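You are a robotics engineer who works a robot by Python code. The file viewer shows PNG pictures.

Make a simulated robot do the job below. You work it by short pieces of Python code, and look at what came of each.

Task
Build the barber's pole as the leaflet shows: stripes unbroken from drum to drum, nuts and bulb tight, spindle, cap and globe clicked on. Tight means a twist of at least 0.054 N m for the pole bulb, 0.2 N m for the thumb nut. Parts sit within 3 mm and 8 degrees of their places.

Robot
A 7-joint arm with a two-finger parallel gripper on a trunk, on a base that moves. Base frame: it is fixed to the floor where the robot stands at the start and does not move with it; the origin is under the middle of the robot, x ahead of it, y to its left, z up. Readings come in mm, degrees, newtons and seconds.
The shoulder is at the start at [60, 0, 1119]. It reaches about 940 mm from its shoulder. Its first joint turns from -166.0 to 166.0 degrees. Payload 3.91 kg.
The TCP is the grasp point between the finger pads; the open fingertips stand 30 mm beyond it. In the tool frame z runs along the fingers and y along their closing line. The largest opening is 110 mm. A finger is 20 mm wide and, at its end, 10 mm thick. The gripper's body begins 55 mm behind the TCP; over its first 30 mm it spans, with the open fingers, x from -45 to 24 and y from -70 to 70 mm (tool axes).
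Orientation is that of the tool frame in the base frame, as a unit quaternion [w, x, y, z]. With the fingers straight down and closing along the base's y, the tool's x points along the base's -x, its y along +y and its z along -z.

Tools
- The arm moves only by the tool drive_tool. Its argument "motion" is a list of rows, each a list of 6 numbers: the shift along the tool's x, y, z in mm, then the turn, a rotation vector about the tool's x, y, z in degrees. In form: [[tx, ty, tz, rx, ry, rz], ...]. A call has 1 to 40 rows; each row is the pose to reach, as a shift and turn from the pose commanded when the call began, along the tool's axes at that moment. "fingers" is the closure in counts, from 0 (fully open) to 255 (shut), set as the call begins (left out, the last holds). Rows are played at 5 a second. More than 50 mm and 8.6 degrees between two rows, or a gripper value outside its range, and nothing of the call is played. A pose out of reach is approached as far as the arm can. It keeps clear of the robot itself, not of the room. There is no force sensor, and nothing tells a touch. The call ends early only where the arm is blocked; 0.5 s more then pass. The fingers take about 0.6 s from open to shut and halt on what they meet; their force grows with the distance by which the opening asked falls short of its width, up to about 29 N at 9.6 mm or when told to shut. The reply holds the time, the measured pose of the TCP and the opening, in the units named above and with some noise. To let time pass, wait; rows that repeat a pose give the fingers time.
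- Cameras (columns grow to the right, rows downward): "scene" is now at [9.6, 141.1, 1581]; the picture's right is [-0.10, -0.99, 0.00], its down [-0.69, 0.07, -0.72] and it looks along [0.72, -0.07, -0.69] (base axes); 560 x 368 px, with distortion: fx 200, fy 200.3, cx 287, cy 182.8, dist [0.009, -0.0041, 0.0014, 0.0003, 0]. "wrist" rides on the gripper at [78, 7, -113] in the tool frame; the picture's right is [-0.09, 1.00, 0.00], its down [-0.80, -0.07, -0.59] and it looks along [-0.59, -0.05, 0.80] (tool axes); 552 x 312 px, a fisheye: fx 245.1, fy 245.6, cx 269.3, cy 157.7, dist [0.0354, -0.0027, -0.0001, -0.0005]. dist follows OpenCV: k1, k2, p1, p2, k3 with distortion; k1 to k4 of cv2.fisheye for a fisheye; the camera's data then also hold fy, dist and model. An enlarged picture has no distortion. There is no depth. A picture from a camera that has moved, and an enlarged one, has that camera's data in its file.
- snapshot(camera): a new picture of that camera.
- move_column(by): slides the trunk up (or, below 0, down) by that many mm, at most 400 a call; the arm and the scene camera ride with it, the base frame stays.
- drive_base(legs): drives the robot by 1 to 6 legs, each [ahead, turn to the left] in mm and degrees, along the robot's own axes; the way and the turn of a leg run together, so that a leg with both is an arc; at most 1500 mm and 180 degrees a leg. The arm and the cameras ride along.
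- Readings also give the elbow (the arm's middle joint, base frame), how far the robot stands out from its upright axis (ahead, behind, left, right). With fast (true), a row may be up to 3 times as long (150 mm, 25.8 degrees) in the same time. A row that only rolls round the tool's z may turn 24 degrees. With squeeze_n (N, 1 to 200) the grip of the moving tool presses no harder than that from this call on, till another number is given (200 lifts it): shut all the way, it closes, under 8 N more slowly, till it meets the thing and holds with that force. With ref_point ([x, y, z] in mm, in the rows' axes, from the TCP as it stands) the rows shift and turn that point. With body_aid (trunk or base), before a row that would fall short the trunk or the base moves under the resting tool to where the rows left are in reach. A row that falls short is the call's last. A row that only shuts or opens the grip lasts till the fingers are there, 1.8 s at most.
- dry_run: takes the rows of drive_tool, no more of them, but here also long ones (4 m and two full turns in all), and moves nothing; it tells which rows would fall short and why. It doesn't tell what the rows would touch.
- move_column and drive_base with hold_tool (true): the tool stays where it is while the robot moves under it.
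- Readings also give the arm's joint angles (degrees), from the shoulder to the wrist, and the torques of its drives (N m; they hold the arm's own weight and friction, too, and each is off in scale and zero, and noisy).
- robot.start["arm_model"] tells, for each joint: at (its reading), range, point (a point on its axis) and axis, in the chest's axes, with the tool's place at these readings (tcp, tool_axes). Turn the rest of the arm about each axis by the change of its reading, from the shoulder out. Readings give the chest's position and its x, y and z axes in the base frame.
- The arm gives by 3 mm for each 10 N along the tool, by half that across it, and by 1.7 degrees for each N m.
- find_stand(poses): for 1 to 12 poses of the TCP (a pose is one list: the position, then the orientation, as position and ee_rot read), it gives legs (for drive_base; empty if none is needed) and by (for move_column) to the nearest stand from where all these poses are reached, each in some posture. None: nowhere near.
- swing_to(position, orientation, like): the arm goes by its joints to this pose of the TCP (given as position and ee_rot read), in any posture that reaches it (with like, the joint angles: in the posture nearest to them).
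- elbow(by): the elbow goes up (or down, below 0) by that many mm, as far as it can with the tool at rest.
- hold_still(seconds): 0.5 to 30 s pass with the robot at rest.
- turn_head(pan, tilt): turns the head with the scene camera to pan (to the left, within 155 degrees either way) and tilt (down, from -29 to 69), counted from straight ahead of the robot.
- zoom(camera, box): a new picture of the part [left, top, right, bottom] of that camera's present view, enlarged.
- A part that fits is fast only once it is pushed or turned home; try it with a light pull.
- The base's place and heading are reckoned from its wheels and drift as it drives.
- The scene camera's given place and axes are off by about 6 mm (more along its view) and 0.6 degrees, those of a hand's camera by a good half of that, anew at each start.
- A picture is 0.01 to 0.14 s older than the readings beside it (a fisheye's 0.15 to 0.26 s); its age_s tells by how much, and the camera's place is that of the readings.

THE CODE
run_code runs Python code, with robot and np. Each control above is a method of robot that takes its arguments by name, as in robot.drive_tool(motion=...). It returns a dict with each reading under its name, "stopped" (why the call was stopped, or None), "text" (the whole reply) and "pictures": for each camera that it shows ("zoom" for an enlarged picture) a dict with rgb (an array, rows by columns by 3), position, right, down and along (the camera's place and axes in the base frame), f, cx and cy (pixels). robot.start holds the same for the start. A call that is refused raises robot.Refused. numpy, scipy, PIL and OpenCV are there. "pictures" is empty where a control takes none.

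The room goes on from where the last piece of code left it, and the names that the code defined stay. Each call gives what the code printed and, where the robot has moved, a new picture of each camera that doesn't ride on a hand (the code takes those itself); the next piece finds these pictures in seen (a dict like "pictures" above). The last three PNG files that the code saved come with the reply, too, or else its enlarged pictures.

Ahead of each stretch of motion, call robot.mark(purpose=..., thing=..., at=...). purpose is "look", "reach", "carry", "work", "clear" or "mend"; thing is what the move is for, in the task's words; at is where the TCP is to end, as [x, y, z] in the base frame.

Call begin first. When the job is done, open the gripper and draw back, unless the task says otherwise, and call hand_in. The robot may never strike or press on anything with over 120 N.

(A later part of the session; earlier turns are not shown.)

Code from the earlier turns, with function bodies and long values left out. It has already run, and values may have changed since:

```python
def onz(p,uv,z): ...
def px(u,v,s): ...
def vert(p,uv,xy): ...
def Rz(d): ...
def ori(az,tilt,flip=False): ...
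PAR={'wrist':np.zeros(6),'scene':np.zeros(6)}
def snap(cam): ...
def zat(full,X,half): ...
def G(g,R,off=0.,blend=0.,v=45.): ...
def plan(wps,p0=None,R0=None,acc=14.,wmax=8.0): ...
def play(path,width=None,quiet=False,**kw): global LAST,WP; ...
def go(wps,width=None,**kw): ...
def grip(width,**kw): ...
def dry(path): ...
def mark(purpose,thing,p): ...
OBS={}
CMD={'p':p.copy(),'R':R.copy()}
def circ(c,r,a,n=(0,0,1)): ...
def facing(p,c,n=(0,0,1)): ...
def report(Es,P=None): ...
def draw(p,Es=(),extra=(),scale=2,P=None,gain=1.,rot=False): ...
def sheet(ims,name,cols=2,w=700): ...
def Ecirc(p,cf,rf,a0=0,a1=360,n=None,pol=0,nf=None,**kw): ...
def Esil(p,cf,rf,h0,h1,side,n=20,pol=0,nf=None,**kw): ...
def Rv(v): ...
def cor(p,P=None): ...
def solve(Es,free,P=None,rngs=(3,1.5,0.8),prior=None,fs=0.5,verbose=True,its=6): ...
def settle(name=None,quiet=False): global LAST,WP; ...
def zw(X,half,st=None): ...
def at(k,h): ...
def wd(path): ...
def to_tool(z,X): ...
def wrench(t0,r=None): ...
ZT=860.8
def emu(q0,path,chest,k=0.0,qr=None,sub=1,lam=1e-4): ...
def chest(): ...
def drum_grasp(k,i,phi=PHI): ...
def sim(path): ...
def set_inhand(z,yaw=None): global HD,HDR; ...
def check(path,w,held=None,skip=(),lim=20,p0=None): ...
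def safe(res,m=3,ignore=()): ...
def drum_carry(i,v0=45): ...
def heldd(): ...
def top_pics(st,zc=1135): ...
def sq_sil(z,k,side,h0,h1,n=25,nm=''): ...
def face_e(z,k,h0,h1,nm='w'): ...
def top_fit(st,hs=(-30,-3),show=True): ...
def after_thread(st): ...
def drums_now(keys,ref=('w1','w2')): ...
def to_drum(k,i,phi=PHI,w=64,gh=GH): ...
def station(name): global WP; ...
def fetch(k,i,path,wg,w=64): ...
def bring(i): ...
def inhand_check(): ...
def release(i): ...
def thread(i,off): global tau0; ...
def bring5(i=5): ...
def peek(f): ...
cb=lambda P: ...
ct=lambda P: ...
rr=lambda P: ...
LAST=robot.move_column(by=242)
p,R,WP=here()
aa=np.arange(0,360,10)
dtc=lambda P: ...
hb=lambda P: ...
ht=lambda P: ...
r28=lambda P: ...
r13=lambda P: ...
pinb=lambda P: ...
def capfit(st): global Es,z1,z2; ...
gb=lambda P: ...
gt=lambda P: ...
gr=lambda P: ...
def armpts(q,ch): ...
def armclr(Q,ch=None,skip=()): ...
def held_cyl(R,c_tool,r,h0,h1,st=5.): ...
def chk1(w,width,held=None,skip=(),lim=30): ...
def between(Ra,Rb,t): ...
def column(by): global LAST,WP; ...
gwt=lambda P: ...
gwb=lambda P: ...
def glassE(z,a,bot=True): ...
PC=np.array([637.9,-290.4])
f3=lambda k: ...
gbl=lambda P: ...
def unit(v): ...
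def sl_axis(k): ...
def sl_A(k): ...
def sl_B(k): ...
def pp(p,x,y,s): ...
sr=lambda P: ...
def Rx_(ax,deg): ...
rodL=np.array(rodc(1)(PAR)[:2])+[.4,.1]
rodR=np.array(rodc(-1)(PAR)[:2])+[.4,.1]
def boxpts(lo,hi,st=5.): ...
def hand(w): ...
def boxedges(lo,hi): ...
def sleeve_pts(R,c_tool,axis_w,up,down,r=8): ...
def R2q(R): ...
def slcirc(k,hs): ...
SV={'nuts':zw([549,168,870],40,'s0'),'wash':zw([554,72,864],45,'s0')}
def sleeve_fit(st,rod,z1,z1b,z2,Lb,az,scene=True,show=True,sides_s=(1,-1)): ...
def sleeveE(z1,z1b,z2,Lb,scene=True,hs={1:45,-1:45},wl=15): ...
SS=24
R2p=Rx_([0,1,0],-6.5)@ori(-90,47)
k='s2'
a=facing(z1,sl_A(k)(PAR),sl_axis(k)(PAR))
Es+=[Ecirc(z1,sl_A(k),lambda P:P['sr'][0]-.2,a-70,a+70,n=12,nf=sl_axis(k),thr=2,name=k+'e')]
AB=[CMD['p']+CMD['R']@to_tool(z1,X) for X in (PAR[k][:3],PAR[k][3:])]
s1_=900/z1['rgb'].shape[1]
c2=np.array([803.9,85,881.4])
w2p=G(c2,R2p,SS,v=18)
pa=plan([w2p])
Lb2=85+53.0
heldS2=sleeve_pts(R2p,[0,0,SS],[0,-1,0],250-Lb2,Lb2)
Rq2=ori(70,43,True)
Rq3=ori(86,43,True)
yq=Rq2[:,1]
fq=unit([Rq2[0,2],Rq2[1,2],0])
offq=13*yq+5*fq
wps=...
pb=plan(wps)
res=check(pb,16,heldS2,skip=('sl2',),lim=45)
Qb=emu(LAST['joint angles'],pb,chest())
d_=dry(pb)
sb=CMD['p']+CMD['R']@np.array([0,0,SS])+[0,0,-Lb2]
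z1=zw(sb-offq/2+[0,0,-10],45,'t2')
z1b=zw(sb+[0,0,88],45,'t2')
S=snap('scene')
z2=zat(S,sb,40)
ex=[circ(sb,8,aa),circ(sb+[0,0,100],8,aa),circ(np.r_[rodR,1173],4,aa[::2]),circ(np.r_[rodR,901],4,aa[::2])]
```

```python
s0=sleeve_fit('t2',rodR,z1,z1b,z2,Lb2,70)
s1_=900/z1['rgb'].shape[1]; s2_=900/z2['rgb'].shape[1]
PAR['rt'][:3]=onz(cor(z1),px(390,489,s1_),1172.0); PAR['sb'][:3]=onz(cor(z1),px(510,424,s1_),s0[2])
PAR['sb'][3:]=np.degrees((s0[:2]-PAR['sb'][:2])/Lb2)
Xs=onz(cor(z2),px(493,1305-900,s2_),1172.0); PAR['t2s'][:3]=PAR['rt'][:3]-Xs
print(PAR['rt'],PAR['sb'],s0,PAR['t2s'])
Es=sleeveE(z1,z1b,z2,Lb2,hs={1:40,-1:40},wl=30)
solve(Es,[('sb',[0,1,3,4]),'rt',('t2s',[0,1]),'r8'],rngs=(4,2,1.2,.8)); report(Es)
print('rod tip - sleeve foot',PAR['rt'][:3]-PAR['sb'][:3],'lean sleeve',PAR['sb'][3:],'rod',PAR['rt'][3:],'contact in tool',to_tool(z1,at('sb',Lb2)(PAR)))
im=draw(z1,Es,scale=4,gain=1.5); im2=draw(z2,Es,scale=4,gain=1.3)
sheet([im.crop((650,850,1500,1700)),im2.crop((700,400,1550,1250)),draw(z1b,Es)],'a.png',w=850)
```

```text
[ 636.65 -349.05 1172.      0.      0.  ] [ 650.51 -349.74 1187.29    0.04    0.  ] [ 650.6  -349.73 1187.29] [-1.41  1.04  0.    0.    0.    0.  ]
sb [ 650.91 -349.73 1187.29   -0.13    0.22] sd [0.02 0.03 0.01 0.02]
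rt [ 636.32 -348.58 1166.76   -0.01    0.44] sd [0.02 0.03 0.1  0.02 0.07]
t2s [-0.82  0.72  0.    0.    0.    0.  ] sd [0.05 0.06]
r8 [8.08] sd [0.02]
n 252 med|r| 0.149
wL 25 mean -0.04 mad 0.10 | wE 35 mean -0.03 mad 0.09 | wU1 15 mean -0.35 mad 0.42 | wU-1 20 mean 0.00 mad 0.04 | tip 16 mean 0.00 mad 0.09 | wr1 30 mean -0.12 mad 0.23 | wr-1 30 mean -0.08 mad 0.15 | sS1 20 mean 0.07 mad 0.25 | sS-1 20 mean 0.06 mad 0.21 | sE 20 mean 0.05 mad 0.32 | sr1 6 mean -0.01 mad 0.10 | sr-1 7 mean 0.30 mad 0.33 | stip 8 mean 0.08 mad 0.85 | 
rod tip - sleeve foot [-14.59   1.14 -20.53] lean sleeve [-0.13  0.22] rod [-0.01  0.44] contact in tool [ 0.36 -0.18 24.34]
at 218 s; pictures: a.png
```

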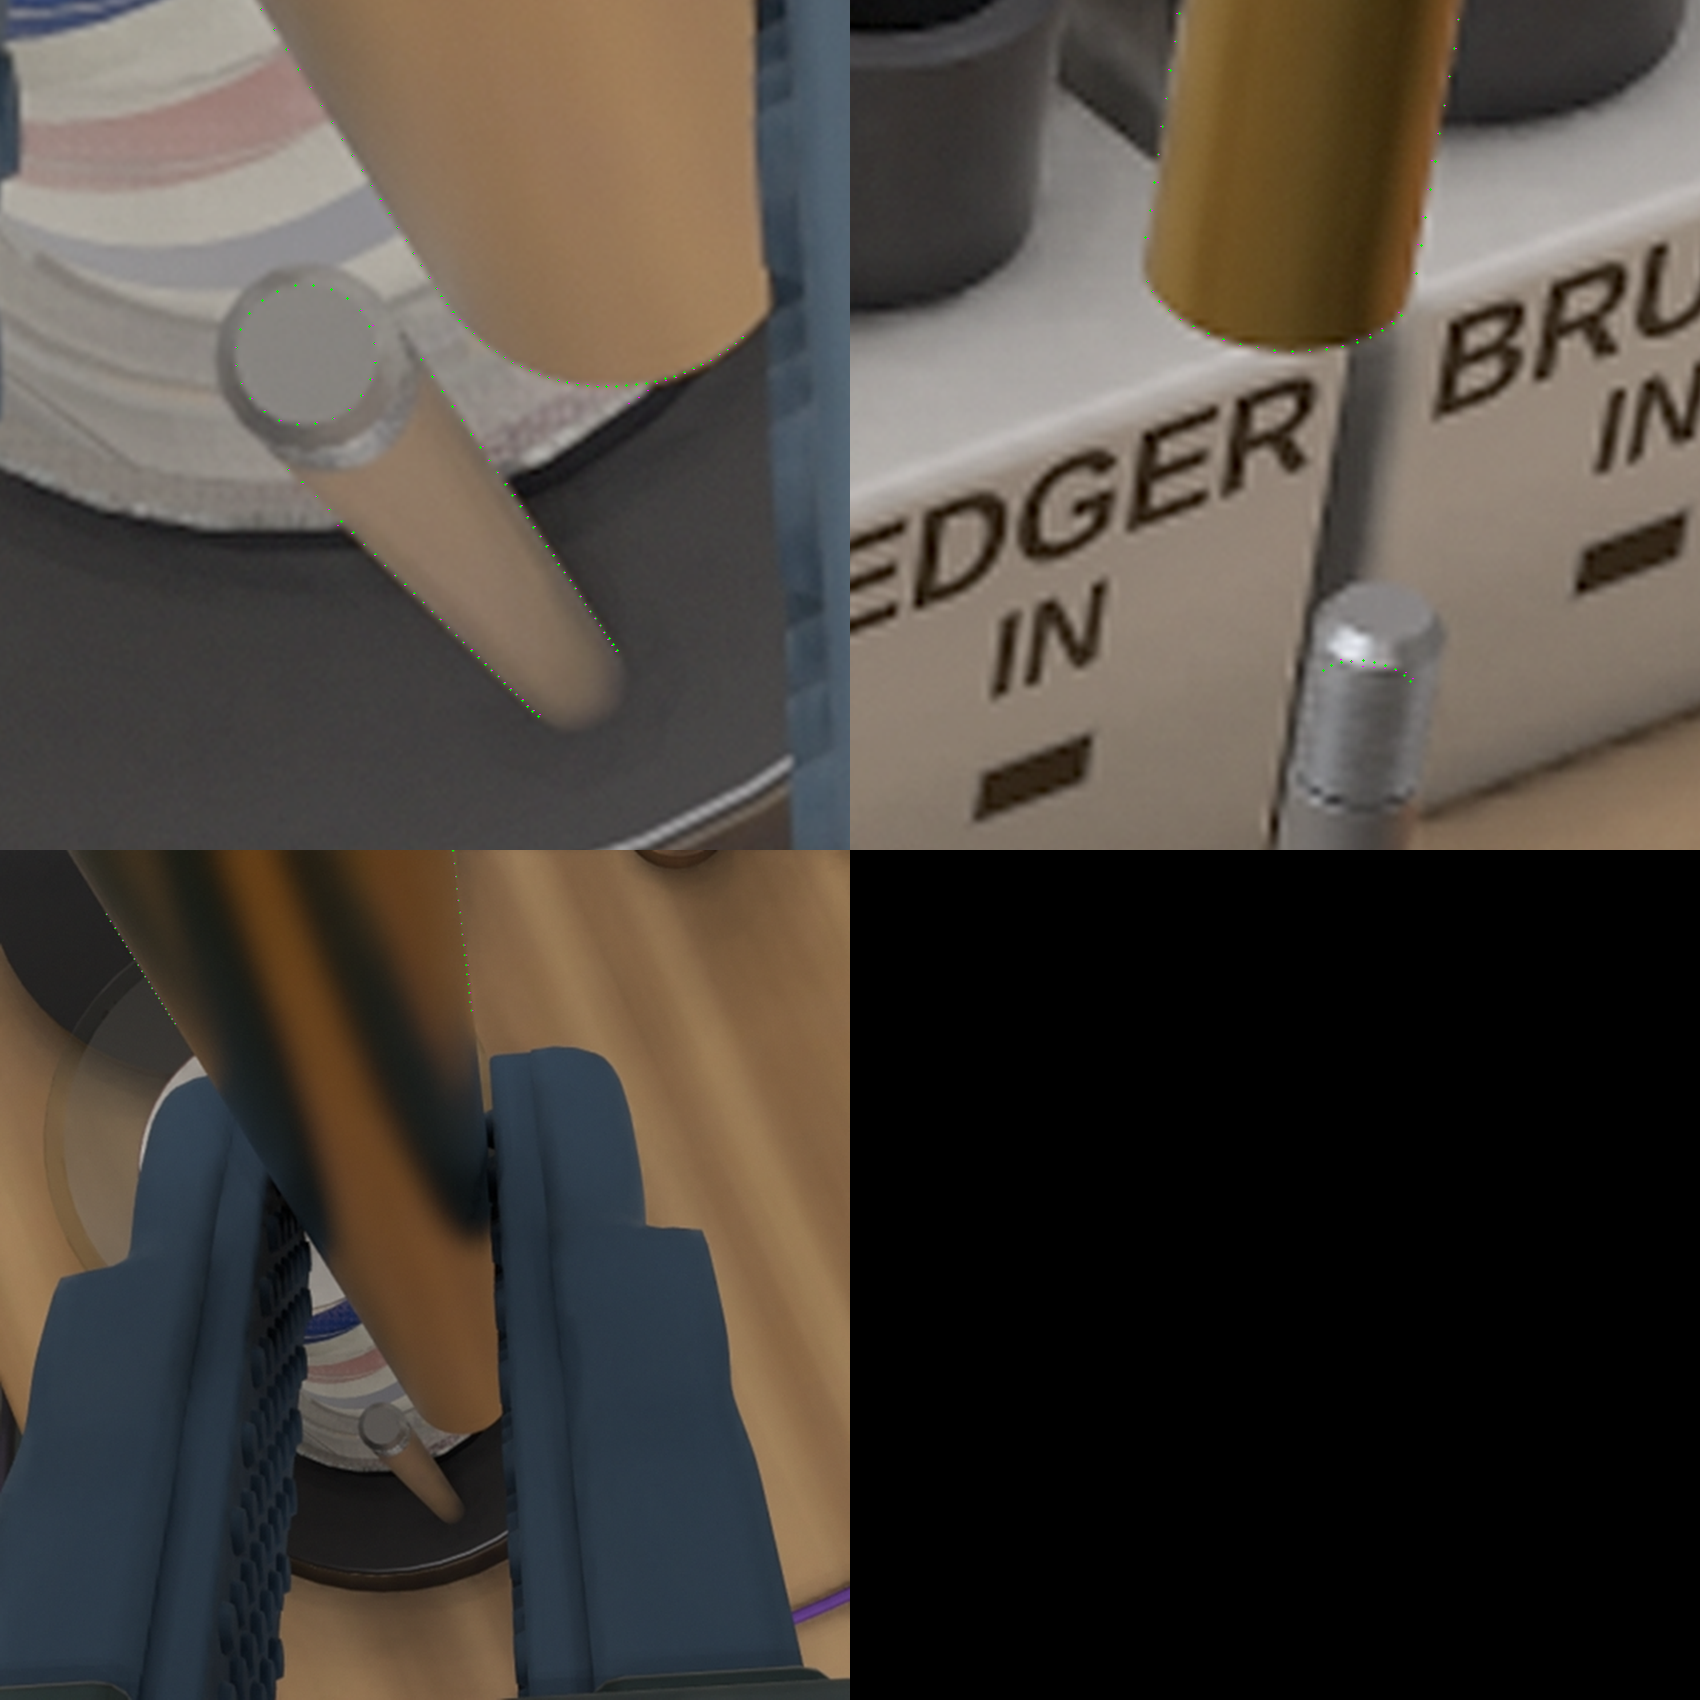

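```python
PAR['rt'][:3]=onz(cor(z1),px(390,489,s1_),1172.3); PAR['rt'][3:]=[0,0.2]
solve(Es,[('sb',[0,1,3,4]),'rt',('t2s',[0,1]),'r8'],rngs=(2,1.2,.8)); report(Es)
print('rod tip - sleeve foot',PAR['rt'][:3]-PAR['sb'][:3],'lean sleeve',PAR['sb'][3:],'rod',PAR['rt'][3:],'contact in tool',to_tool(z1,at('sb',Lb2)(PAR)))
im=draw(z1,Es,scale=4,gain=1.5); im2=draw(z2,Es,scale=4,gain=1.3)
sheet([im.crop((650,850,1500,1700)),im2.crop((700,500,1550,1350))],'a.png',w=850)
```

```text
sb [ 650.87 -349.79 1187.29   -0.12    0.15] sd [0.02 0.03 0.01 0.02]
rt [ 636.54 -349.13 1172.37    0.08    0.2 ] sd [0.02 0.03 0.07 0.02 0.06]
t2s [-0.88  0.59  0.    0.    0.    0.  ] sd [0.05 0.06]
r8 [8.03] sd [0.02]
n 267 med|r| 0.146
wL 25 mean -0.03 mad 0.10 | wE 35 mean 0.05 mad 0.12 | wU1 16 mean -0.08 mad 0.52 | wU-1 20 mean 0.01 mad 0.03 | tip 22 mean -0.10 mad 0.22 | wr1 30 mean -0.05 mad 0.09 | wr-1 30 mean -0.09 mad 0.14 | sS1 20 mean -0.36 mad 0.40 | sS-1 20 mean 0.01 mad 0.18 | sE 20 mean 0.08 mad 0.31 | sr1 9 mean 0.32 mad 0.32 | sr-1 10 mean -0.06 mad 0.42 | stip 10 mean -0.03 mad 0.21 | 
rod tip - sleeve foot [-14.32   0.65 -14.92] lean sleeve [-0.12  0.15] rod [0.08 0.2 ] contact in tool [ 0.21 -0.13 24.2 ]
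at 218 s; pictures: a.png
```

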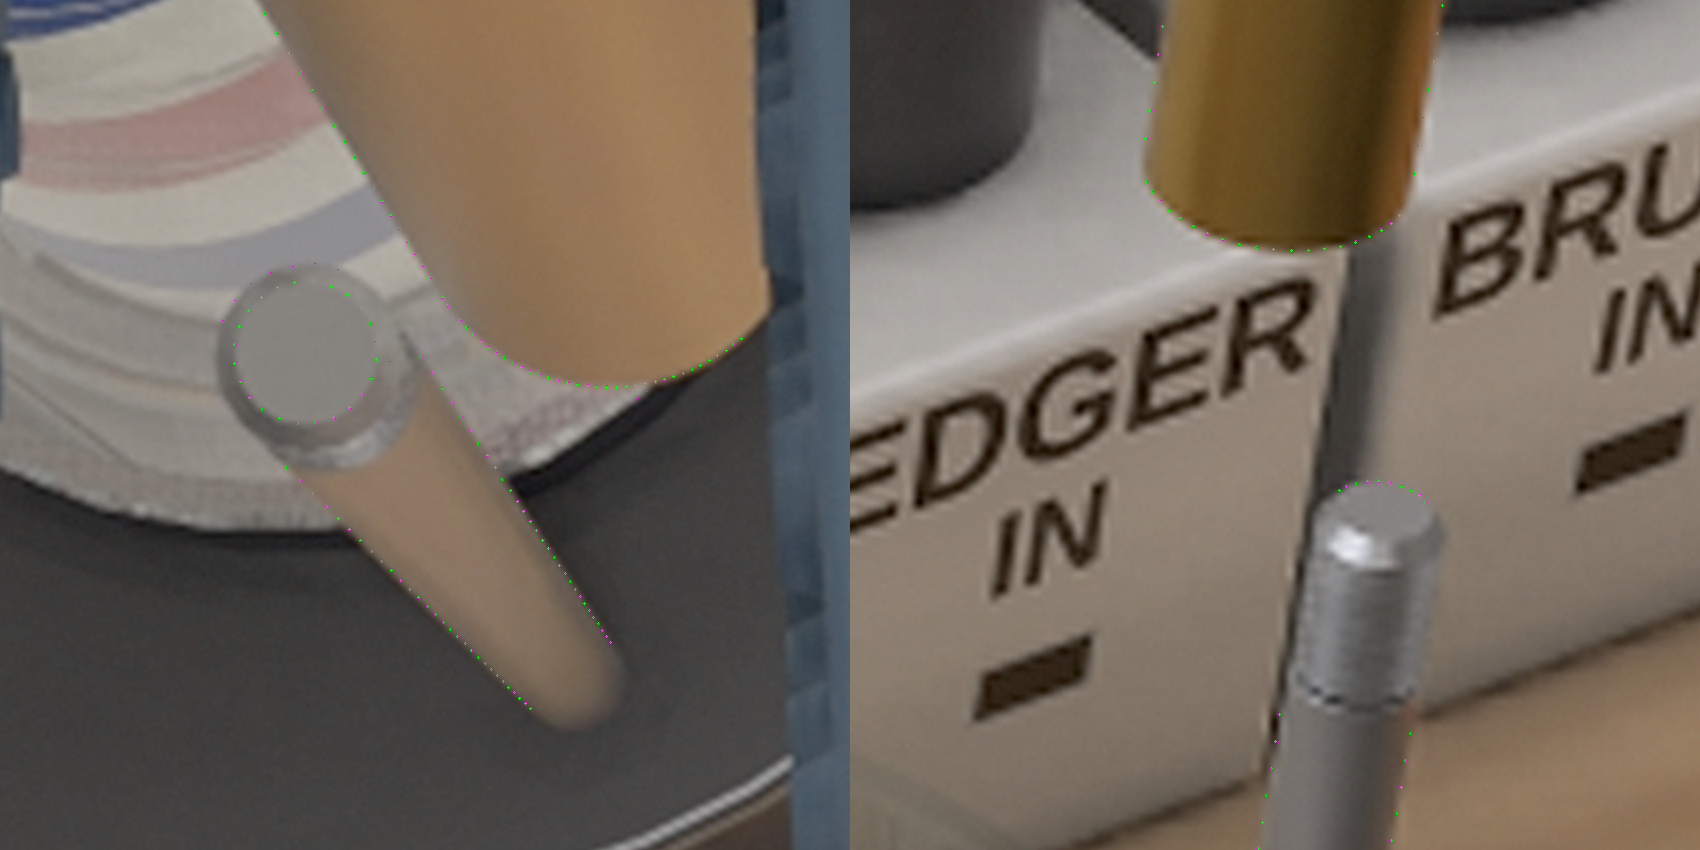

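```python
tauS=np.array(LAST['joint torques']); ps=CMD['p'].copy(); off=np.array([-14.3,0.65,0])
go([G(ps+off+[0,0,-8],CMD['R'],0,blend=3,v=8),G(ps+off+[0,0,-23],CMD['R'],0,v=5)])
print(wrench(tauS))
S=snap('scene'); z2=zat(S,np.r_[rodR,1165],35)
cc=CMD['p']+CMD['R']@np.array([0.2,-0.13,24.2])
Rq3=Rz(16)@CMD['R']; zend=cc[2]-(1186-23-900.8)
wps=[G(np.r_[cc[:2],1185],Rq3,[0.2,-0.13,24.2],v=18),G(np.r_[cc[:2],zend+2.5],Rq3,[0.2,-0.13,24.2],v=18)]
path=plan(wps,acc=6); res=check(path,16,skip=('rodR','sl2')); print(sim(path),armclr(emu(LAST['joint angles'],path,chest())))
sheet([draw(z2)],'a.png',cols=1,w=900)
```

```text
t 219.8 rows 6 tcp [ 631.05 -363.   1319.23] azt [-109.89   42.92    0.05] err [0.05 0.01 0.67] [-0.09 -0.02  0.11] grip 15.6 
   q [32.0, 31.7, 18.9, 64.1, 30.7, 99.8, 72.5] tau [-0.6, -20.51, 2.33, -8.52, 1.01, 0.16, -0.01] trunk 11.0
(array([-0.43,  1.05,  0.39]), array([-0.15, -0.02, -0.14]))
rows 18 clear: fing-glass 5.4@10, fing-stack 18.2@17
q [30. 49. 19. 78. 20. 82. 47.] dq 3 margin 15 [((87, 17), 'rodR'), ((116, 17), 'glass'), ((139, 17), 'stack')]
at 220 s; pictures: scene, a.png
```

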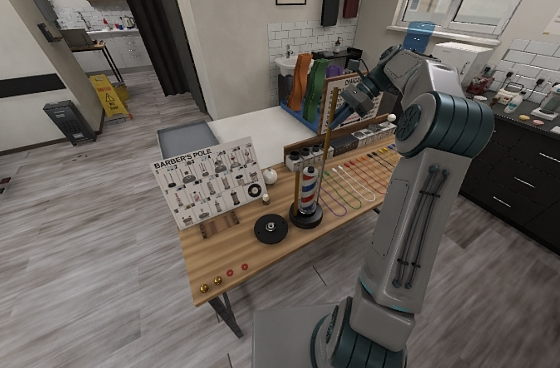

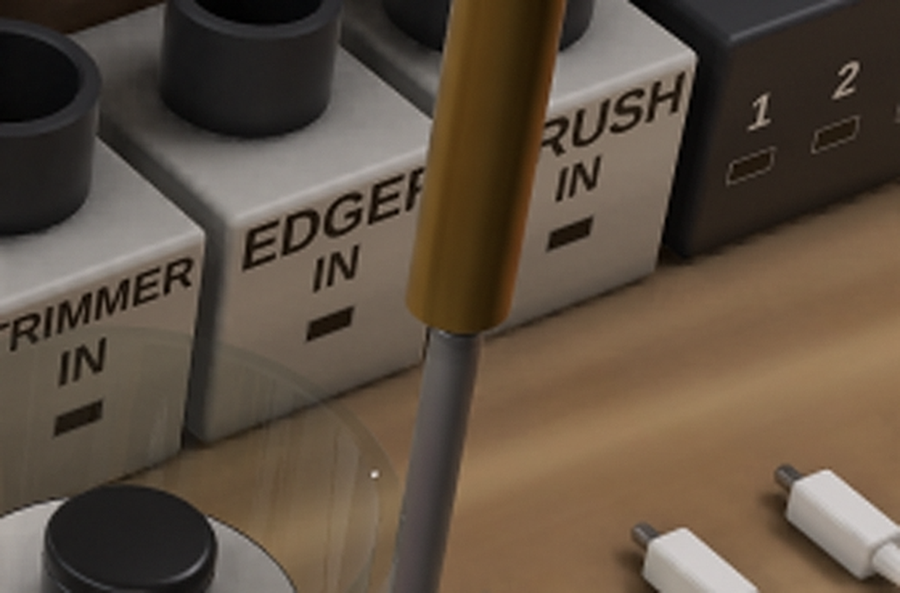

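```python
ct_=[0.2,-0.13,24.2]
wps=[G(np.r_[cc[:2],1185],Rq3,ct_,v=18),G(np.r_[cc[:2],zend+4],Rq3,ct_,v=18),G(np.r_[cc[:2],zend-2.2],Rq3,ct_,v=3)]
path=plan(wps,acc=6); res=check(path,16,skip=('rodR','sl2')); safe(res,4); print([round(p[2]) for p,R in path])
play(path)
station('t3')
S=snap('scene'); z2=zat(S,[637.5,-290.5,1030],160); z3=zat(S,[637.5,-290.5,1150],60)
sheet([draw(z2),draw(z3,[],[circ(np.r_[rodR,1149.8],8,aa),circ(np.r_[rodL,1149.8],8,aa),circ(np.r_[PC,1149.8],40.5,aa)])],'a.png',w=900)
```

```text
rows 20 clear: fing-glass 5.4@10, fing-stack 18.2@19
[1312, 1299, 1282, 1264, 1246, 1229, 1213, 1204, 1195, 1182, 1164, 1146, 1129, 1111, 1093, 1077, 1065, 1060, 1057, 1054]
t 224.1 rows 20 tcp [ 635.46 -363.55 1054.38] azt [-94.06  43.07   0.05] err [-0.08  0.39  0.23] [ 0.07 -0.06 -0.06] grip 15.6 
   q [29.2, 49.5, 17.1, 77.3, 21.3, 81.9, 46.5] tau [-0.12, -22.15, 3.21, -7.1, 0.63, 0.85, -0.06] trunk 11.0
at 224 s; pictures: scene, a.png
```

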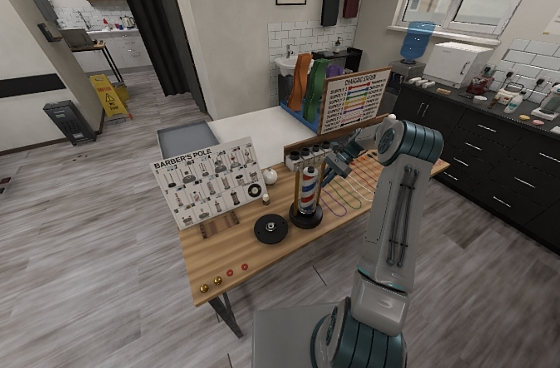

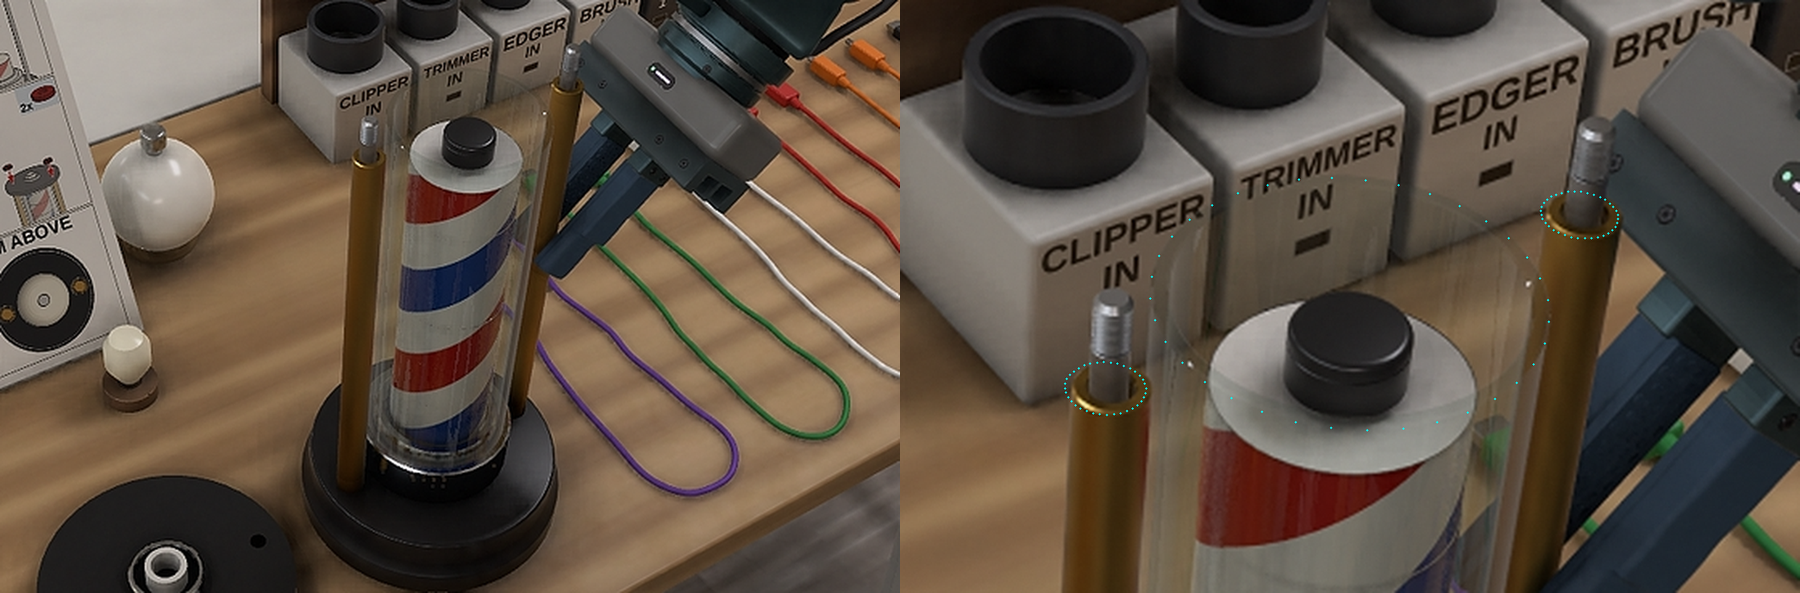

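```python
OBS.pop('sl2'); OBS['slvR']=('cyl',rodR[0],rodR[1],8,ZT,1150.5)
OBS['rodL']=('cyl',rodL[0],rodL[1],4,ZT,1173); OBS['rodR']=('cyl',rodR[0],rodR[1],4,ZT,1173)
p=SV['sock']; s_=900/p['rgb'].shape[1]; n0=p['rgb'].shape[1]
def unrot(x,y): return px(899-(x-900),899-(y-900),s_)
c=PAR['plate2'][:2]; cp=cor(p); dirc=unit(cp['position'][:2]-c)
for nm,x,y,r_ in (('sock top near',1335,1303,12),('ring top near',1345,1383,20),('ring bottom near',1350,1437,20),('plate top near',1450,1568,74),('plate bottom near',1450,1668,74)):
    print(nm,vert(cp,unrot(x,y),c+dirc*r_))
S=snap('scene'); zp=zat(S,[648,-117,878],75)
R0=CMD['R']; p0=CMD['p']; Rd=ori(-1,0)
wlook=G([639,-290.5,1225],Rd,0,v=40)
wps=[G(p0+[0,-45,45],R0,0,blend=25,v=30),G([630,-410,1215],between(R0,Rd,.5),0,blend=60),wlook]
path=plan(wps); res=check(path,27,lim=40); Q=emu(LAST['joint angles'],path,chest()); print(sim(path),armclr(Q))
Rpl=ori(PAR['plate2'][2],0); wpp=G(np.r_[c,955],Rpl,0,v=40)
p2=plan([G([645,-130,1215],Rpl,0,blend=70),wpp],p0=wlook['p'],R0=Rd); res=check(p2,54,p0=path[-1],lim=40); Q2=emu(Q[-1],p2,chest()); print(Q2[-1].round(0),armclr(Q2))
p3=plan([G(np.r_[c,906],Rpl,0)],p0=wpp['p'],R0=Rpl); Q3=emu(Q2[-1],p3,chest()); print(Q3[-1].round(0),armclr(Q3))
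ex=[circ(np.r_[c,874.5],74,aa),circ(np.r_[c,881],20,aa),circ(np.r_[c,888.5],12,aa)]
sheet([draw(zp,[],ex),draw(p,[],ex,rot=True)],'a.png',w=900)
```

```text
sock top near (array([ 651.66, -105.13,  886.83]), np.float64(1.5086516712123783))
ring top near (array([654.85, -97.8 , 879.52]), np.float64(1.4114768101197352))
ring bottom near (array([655.06, -97.89, 873.52]), np.float64(1.1897786908667676))
plate top near (array([669.64, -45.22, 873.05]), np.float64(8.157163244576546))
plate bottom near (array([670.65, -45.7 , 863.47]), np.float64(7.0349637307143364))
rows 18 clear: fing-slvR 5.1@1, fing-rodR 9.1@1, fing-glass 13.3@0, fing-stack 26.0@0, cam-rodR 26.2@0, body-slvR 34.0@0, fing-rodL 37.7@17, body-rodR 38.0@0, cam-slvR 39.8@0
q [ 24.  22.  32.  89. -12.  73. -14.] dq 6 margin 15 [((94, 0), 'rodR'), ((101, 0), 'slvR'), ((122, 0), 'glass')]
rows 13 clear: fing-rodL 15.2@3, fing-rodR 34.3@0, fing-slvL 34.8@4, fing-socket 36.5@12, body-slvL 39.5@8, fing-glass 39.7@3
[ -0.  39.  25. 112. -28.  35.  23.] [((45, 12), 'rodL'), ((46, 12), 'slvL'), ((71, 12), 'glass')]
[ -3.  45.  21. 112. -31.  29.  25.] [((36, 3), 'rodL'), ((36, 3), 'slvL'), ((60, 3), 'glass')]
at 224 s; pictures: a.png
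```

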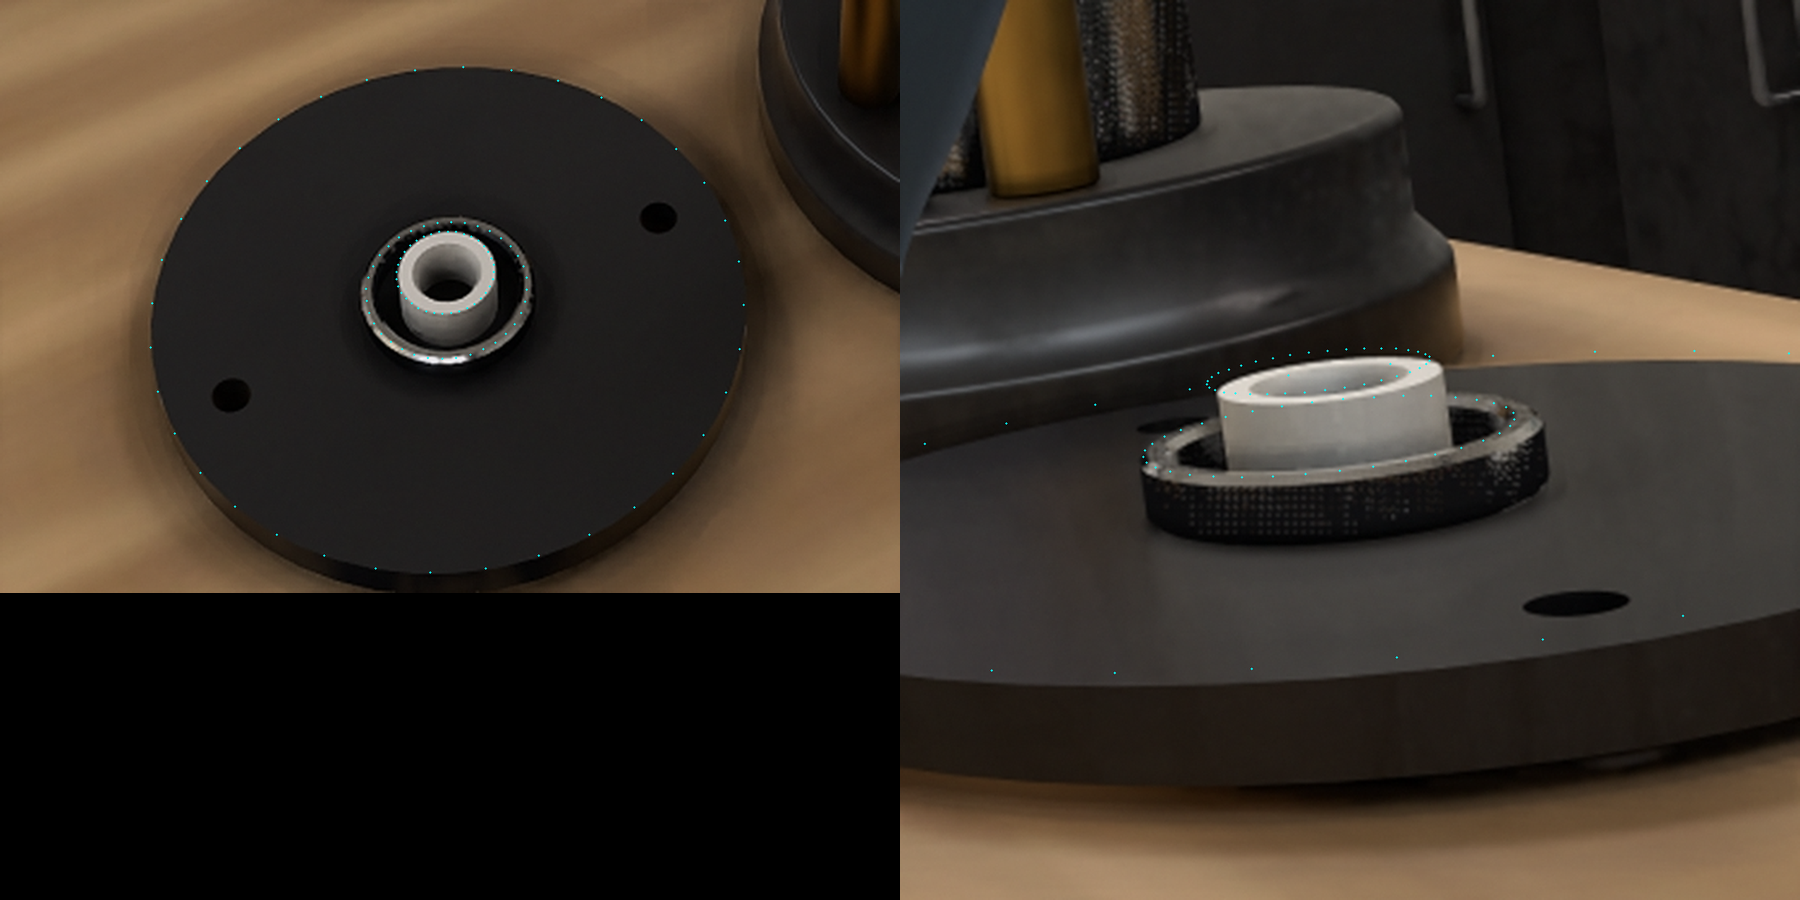

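```python
mark('clear','brass sleeve',wlook)
grip(27)
wlook=G([639.3,-290.5,1224],Rd,0,v=40)
wps=[G(p0+[0,-45,45],R0,0,blend=25,v=30),G([630,-410,1230],between(R0,Rd,.5),0,blend=60),wlook]
path=plan(wps); res=check(path,27,lim=40); safe(res,4)
play(path)
settle('k0')
K0={'L':zw(np.r_[rodL,1165],22,'k0'),'R':zw(np.r_[rodR,1165],22,'k0'),'all':zw([638,-290.5,1140],85,'k0'),'base':zw([600,-290.5,900],80,'k0')}
S=snap('scene'); K0['s']=zat(S,[637.5,-290.5,1160],60); K0['sl']=zat(S,[637.5,-290.5,1080],110)
ex=[circ(np.r_[r_,z],rr_,aa) for r_ in (rodL,rodR) for z,rr_ in ((1172.4,3),(1149.5,8))]
sheet([draw(K0[k],[],ex) for k in ('L','R','all','base')],'a.png',w=900)
```

```text
t 224.7 rows 1 tcp [ 635.29 -363.37 1054.26] azt [-94.14  42.99  -0.  ] err [-0.25  0.57  0.1 ] [-0.01  0.   -0.14] grip 27.7 
   q [29.1, 49.5, 17.1, 77.3, 21.3, 81.8, 46.6] tau [-0.39, -22.6, 3.2, -7.59, 0.66, 0.56, 0.0] trunk 11.0
rows 18 clear: fing-slvR 5.1@1, fing-rodR 9.1@1, fing-glass 13.3@0, fing-stack 26.0@0, cam-rodR 26.2@0, body-slvR 34.0@0, fing-rodL 37.2@17, body-rodR 38.0@0, cam-slvR 39.8@0
t 228.8 rows 18 tcp [ 639.64 -290.69 1225.27] azt [-1.01  0.13 -0.08] err [ 0.34 -0.19  1.27] [-0.08  0.1  -0.01] grip 27.7 
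   q [24.1, 21.9, 32.3, 88.5, -12.1, 73.2, -13.6] tau [-0.69, -15.81, 2.73, -8.94, 0.08, -0.01, 0.08] trunk 11.0
settled tcp [ 639.3  -290.67 1225.46] azt [-1.07  0.12 -0.04] err [ 0.   -0.17  1.46] [-0.04  0.11 -0.07] read-cam [-0.08 -0.47 -1.16] grip 27.7
at 229 s; pictures: scene, a.png
```

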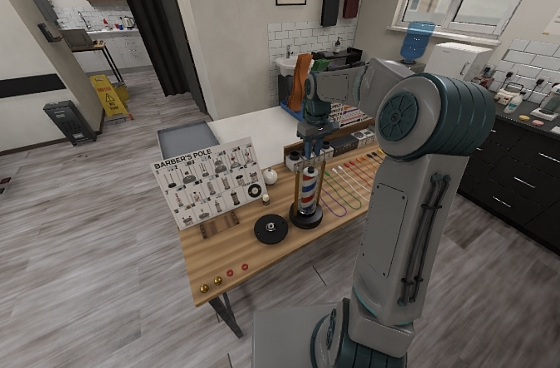

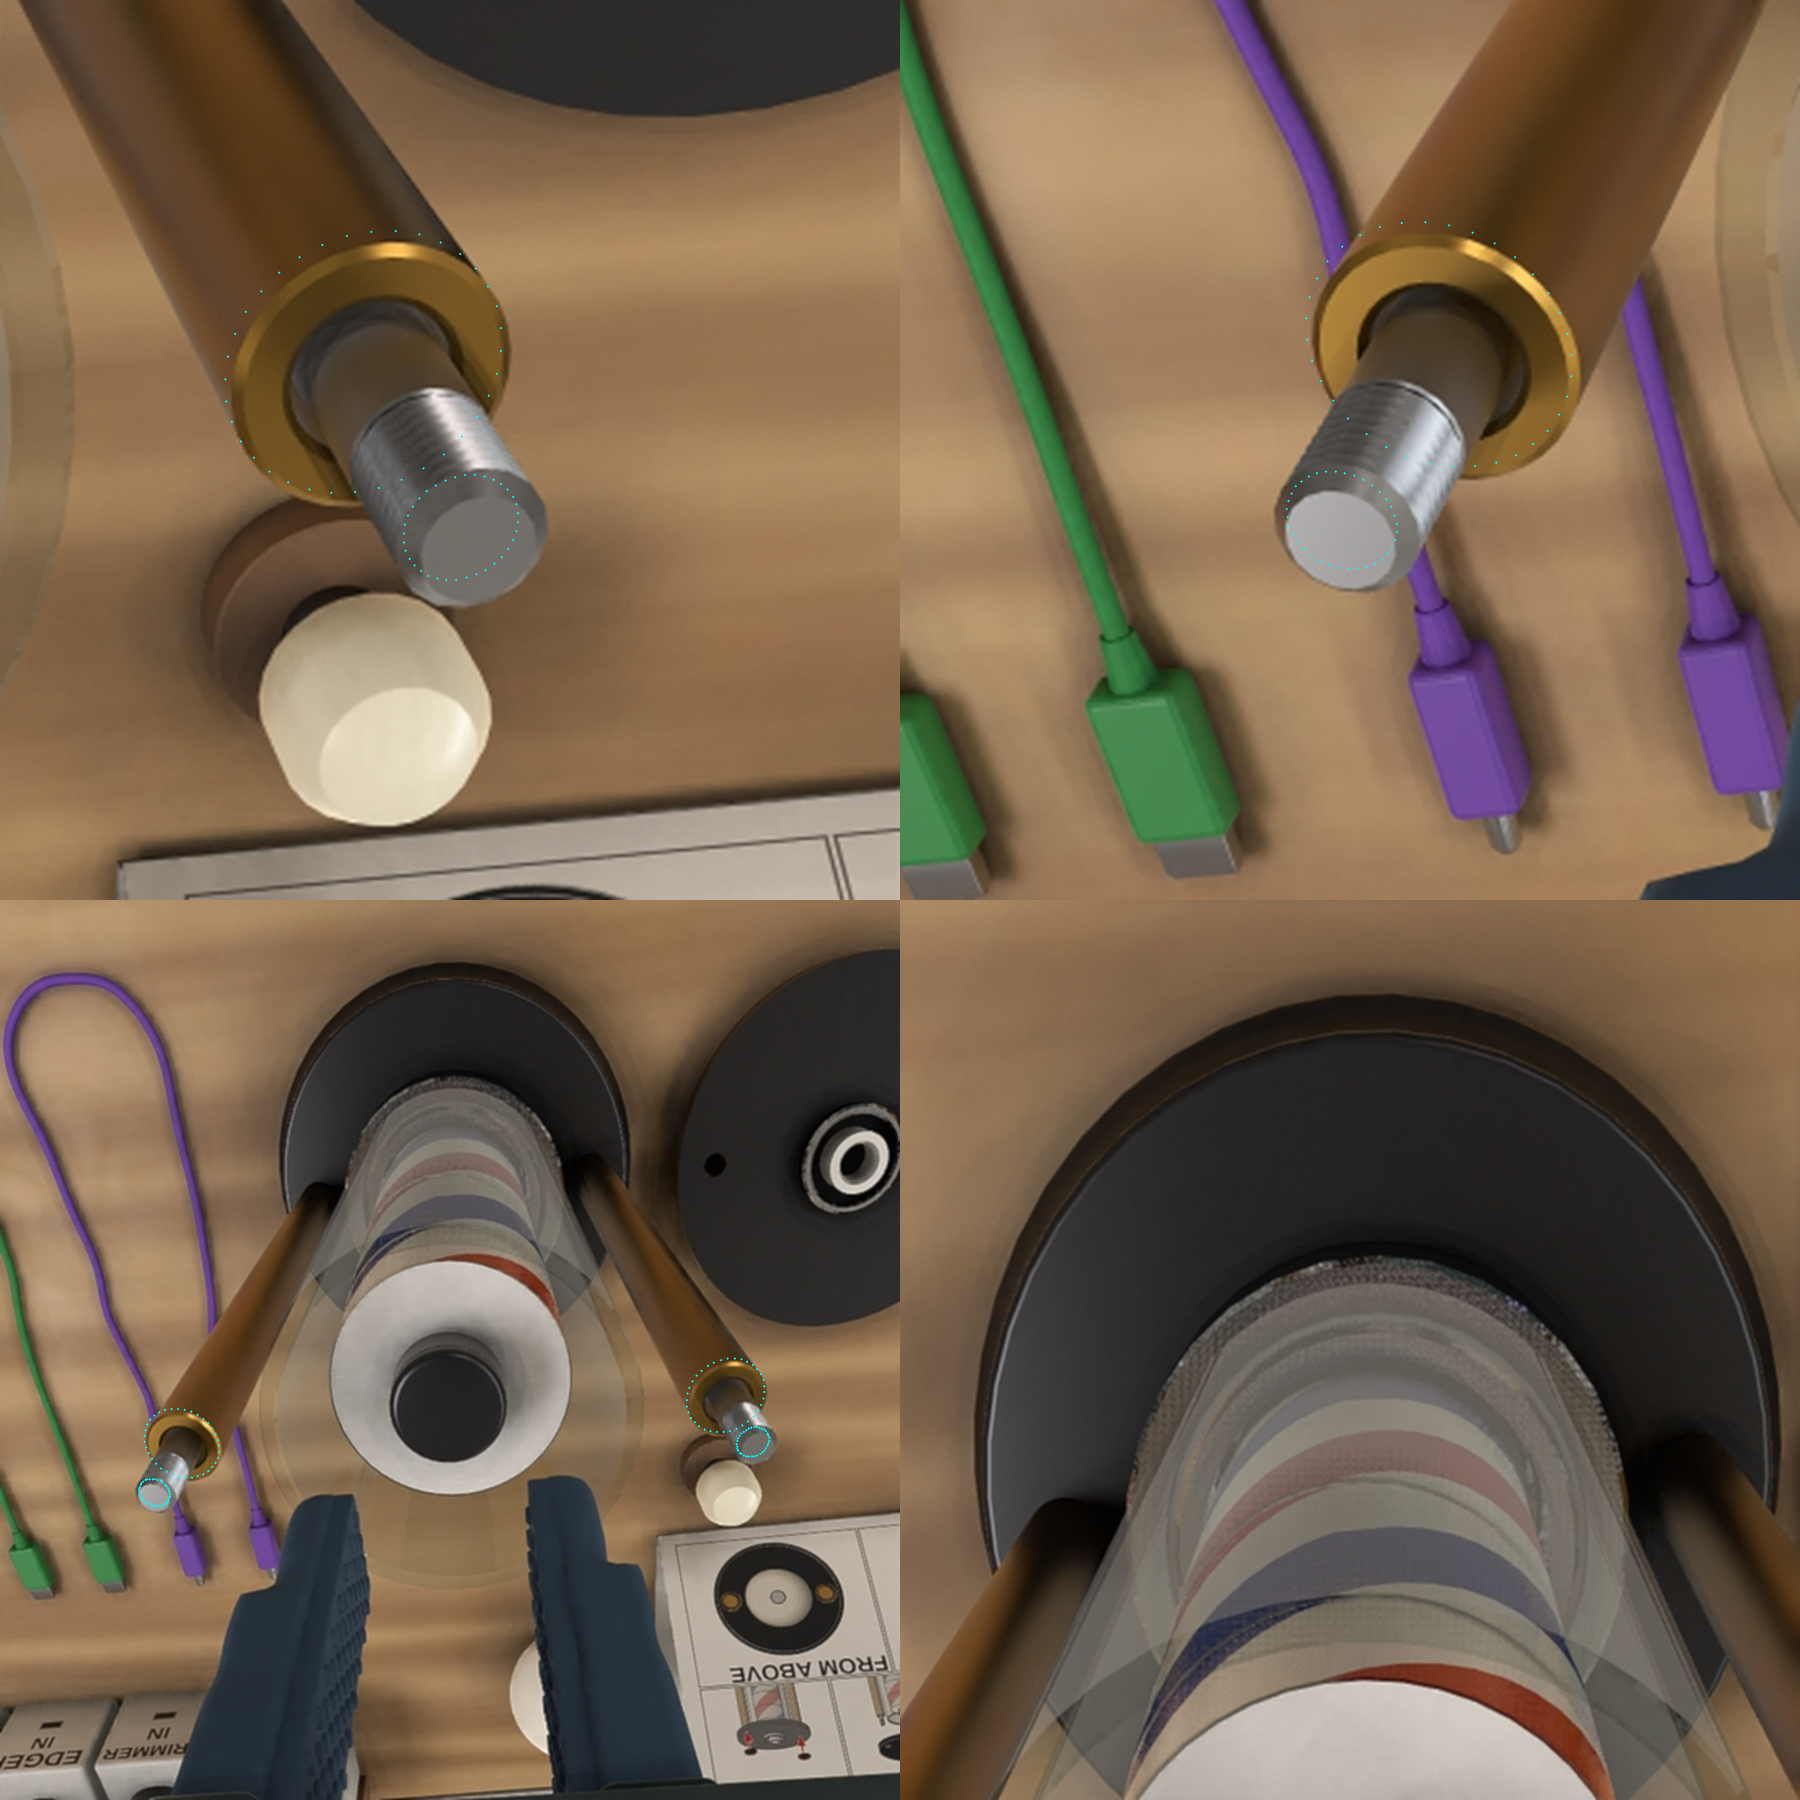

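```python
PAR['tips']=np.array([638.8,-290.1,1173.3,-1.0]); PAR['tipd']=np.array([58.13,2.95,23.5,7.9])
def tipc(s_,dz=0): return lambda P:np.array([P['tips'][0]-s_*P['tipd'][0]*np.sin(np.radians(P['tips'][3])),P['tips'][1]+s_*P['tipd'][0]*np.cos(np.radians(P['tips'][3])),P['tips'][2]-(dz(P) if callable(dz) else dz)])
s1_=900/K0['L']['rgb'].shape[1]
XL=onz(cor(K0['L']),px(477,550,s1_),1173.3); XR=onz(cor(K0['R']),px(1341-900,540,s1_),1173.3); print(XL,XR,np.linalg.norm(XL-XR))
PAR['tips'][:2]=(XL+XR)[:2]/2; PAR['tips'][3]=-np.degrees(np.arctan2(*(XL-XR)[:2]))
Es=[Ecirc(K0[k],tipc(s_),lambda P:P['tipd'][1],0,360,n=40,thr=2,name='tip'+k) for k,s_ in (('L',1),('R',-1))]
solve(Es,['tips',('tipd',[1])],rngs=(3,1.5,.8)); report(Es)
PAR['tc']=np.array([639,-290.1,900.8,73.]); PAR['gtop']=np.array([639,-290.1,1150.5]); PAR['dt']=np.array([639,-290.1,1126.])
a=facing(K0['base'],[639,-290,900])
Eb=[Ecirc(K0['base'],lambda P:P['tc'][:3],lambda P:P['tc'][3],a-85,a+85,n=60,thr=3,pol=1,name='base'),Ecirc(K0['all'],f3('dt'),lambda P:27.9,0,360,n=60,pol=-1,name='drum'),
    Ecirc(K0['all'],f3('gtop'),lambda P:40.55,0,360,n=90,pol=0,thr=1.5,name='glass')]
PAR['tc']=np.array([639,-290.1,872.,80.])
solve(Eb,[('tc',[0,1,3]),'dt','gtop'],rngs=(6,3,1.5,.8)); report(Eb)
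for nm,X in (('L',tipc(1)(PAR)),('R',tipc(-1)(PAR)),('mid',PAR['tips'][:3]),('glass',PAR['gtop']),('drum',PAR['dt'])): print(nm,to_tool(K0['L'],X),CMD['p']+CMD['R']@to_tool(K0['L'],X))
TL=CMD['p']+CMD['R']@to_tool(K0['L'],tipc(1)(PAR)); TR=CMD['p']+CMD['R']@to_tool(K0['L'],tipc(-1)(PAR)); print('yaw',-np.degrees(np.arctan2(*(TL-TR)[:2])))
sheet([draw(K0[k],Es+Eb) for k in ('L','R','all','base')],'a.png',w=900)
```

```text
[ 639.83 -231.64 1173.3 ] [ 637.7  -348.57 1173.3 ] 116.95274829406958
tips [ 638.21 -290.03 1174.4    -1.04] sd [0.01 0.01 0.03 0.01]
tipd [58.13  2.97 23.5   7.9 ] sd [0.01]
n 79 med|r| 0.2
tipL 39 mean -0.31 mad 0.39 | tipR 40 mean 0.09 mad 0.14 | 
tc [ 639.48 -290.32  872.     78.66] sd [0.07 0.03 0.05]
dt [ 639.35 -290.4  1125.91] sd [0.08 0.04 0.21]
gtop [ 638.94 -290.07 1151.21] sd [0.06 0.04 0.14]
n 181 med|r| 0.161
base 60 mean 0.02 mad 0.15 | drum 56 mean 0.01 mad 0.13 | glass 65 mean 0.04 mad 0.27 | 
L [ 1.04 58.78 51.02] [ 639.28 -231.71 1172.98]
R [  0.97 -57.48  51.1 ] [ 637.33 -347.95 1172.9 ]
mid [ 1.01  0.65 51.06] [ 638.31 -289.83 1172.94]
glass [ 0.23  0.65 74.25] [ 639.08 -289.84 1149.75]
drum [-0.22  0.35 99.55] [ 639.53 -290.16 1124.45]
yaw -0.964545192311442
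at 229 s; pictures: a.png
```

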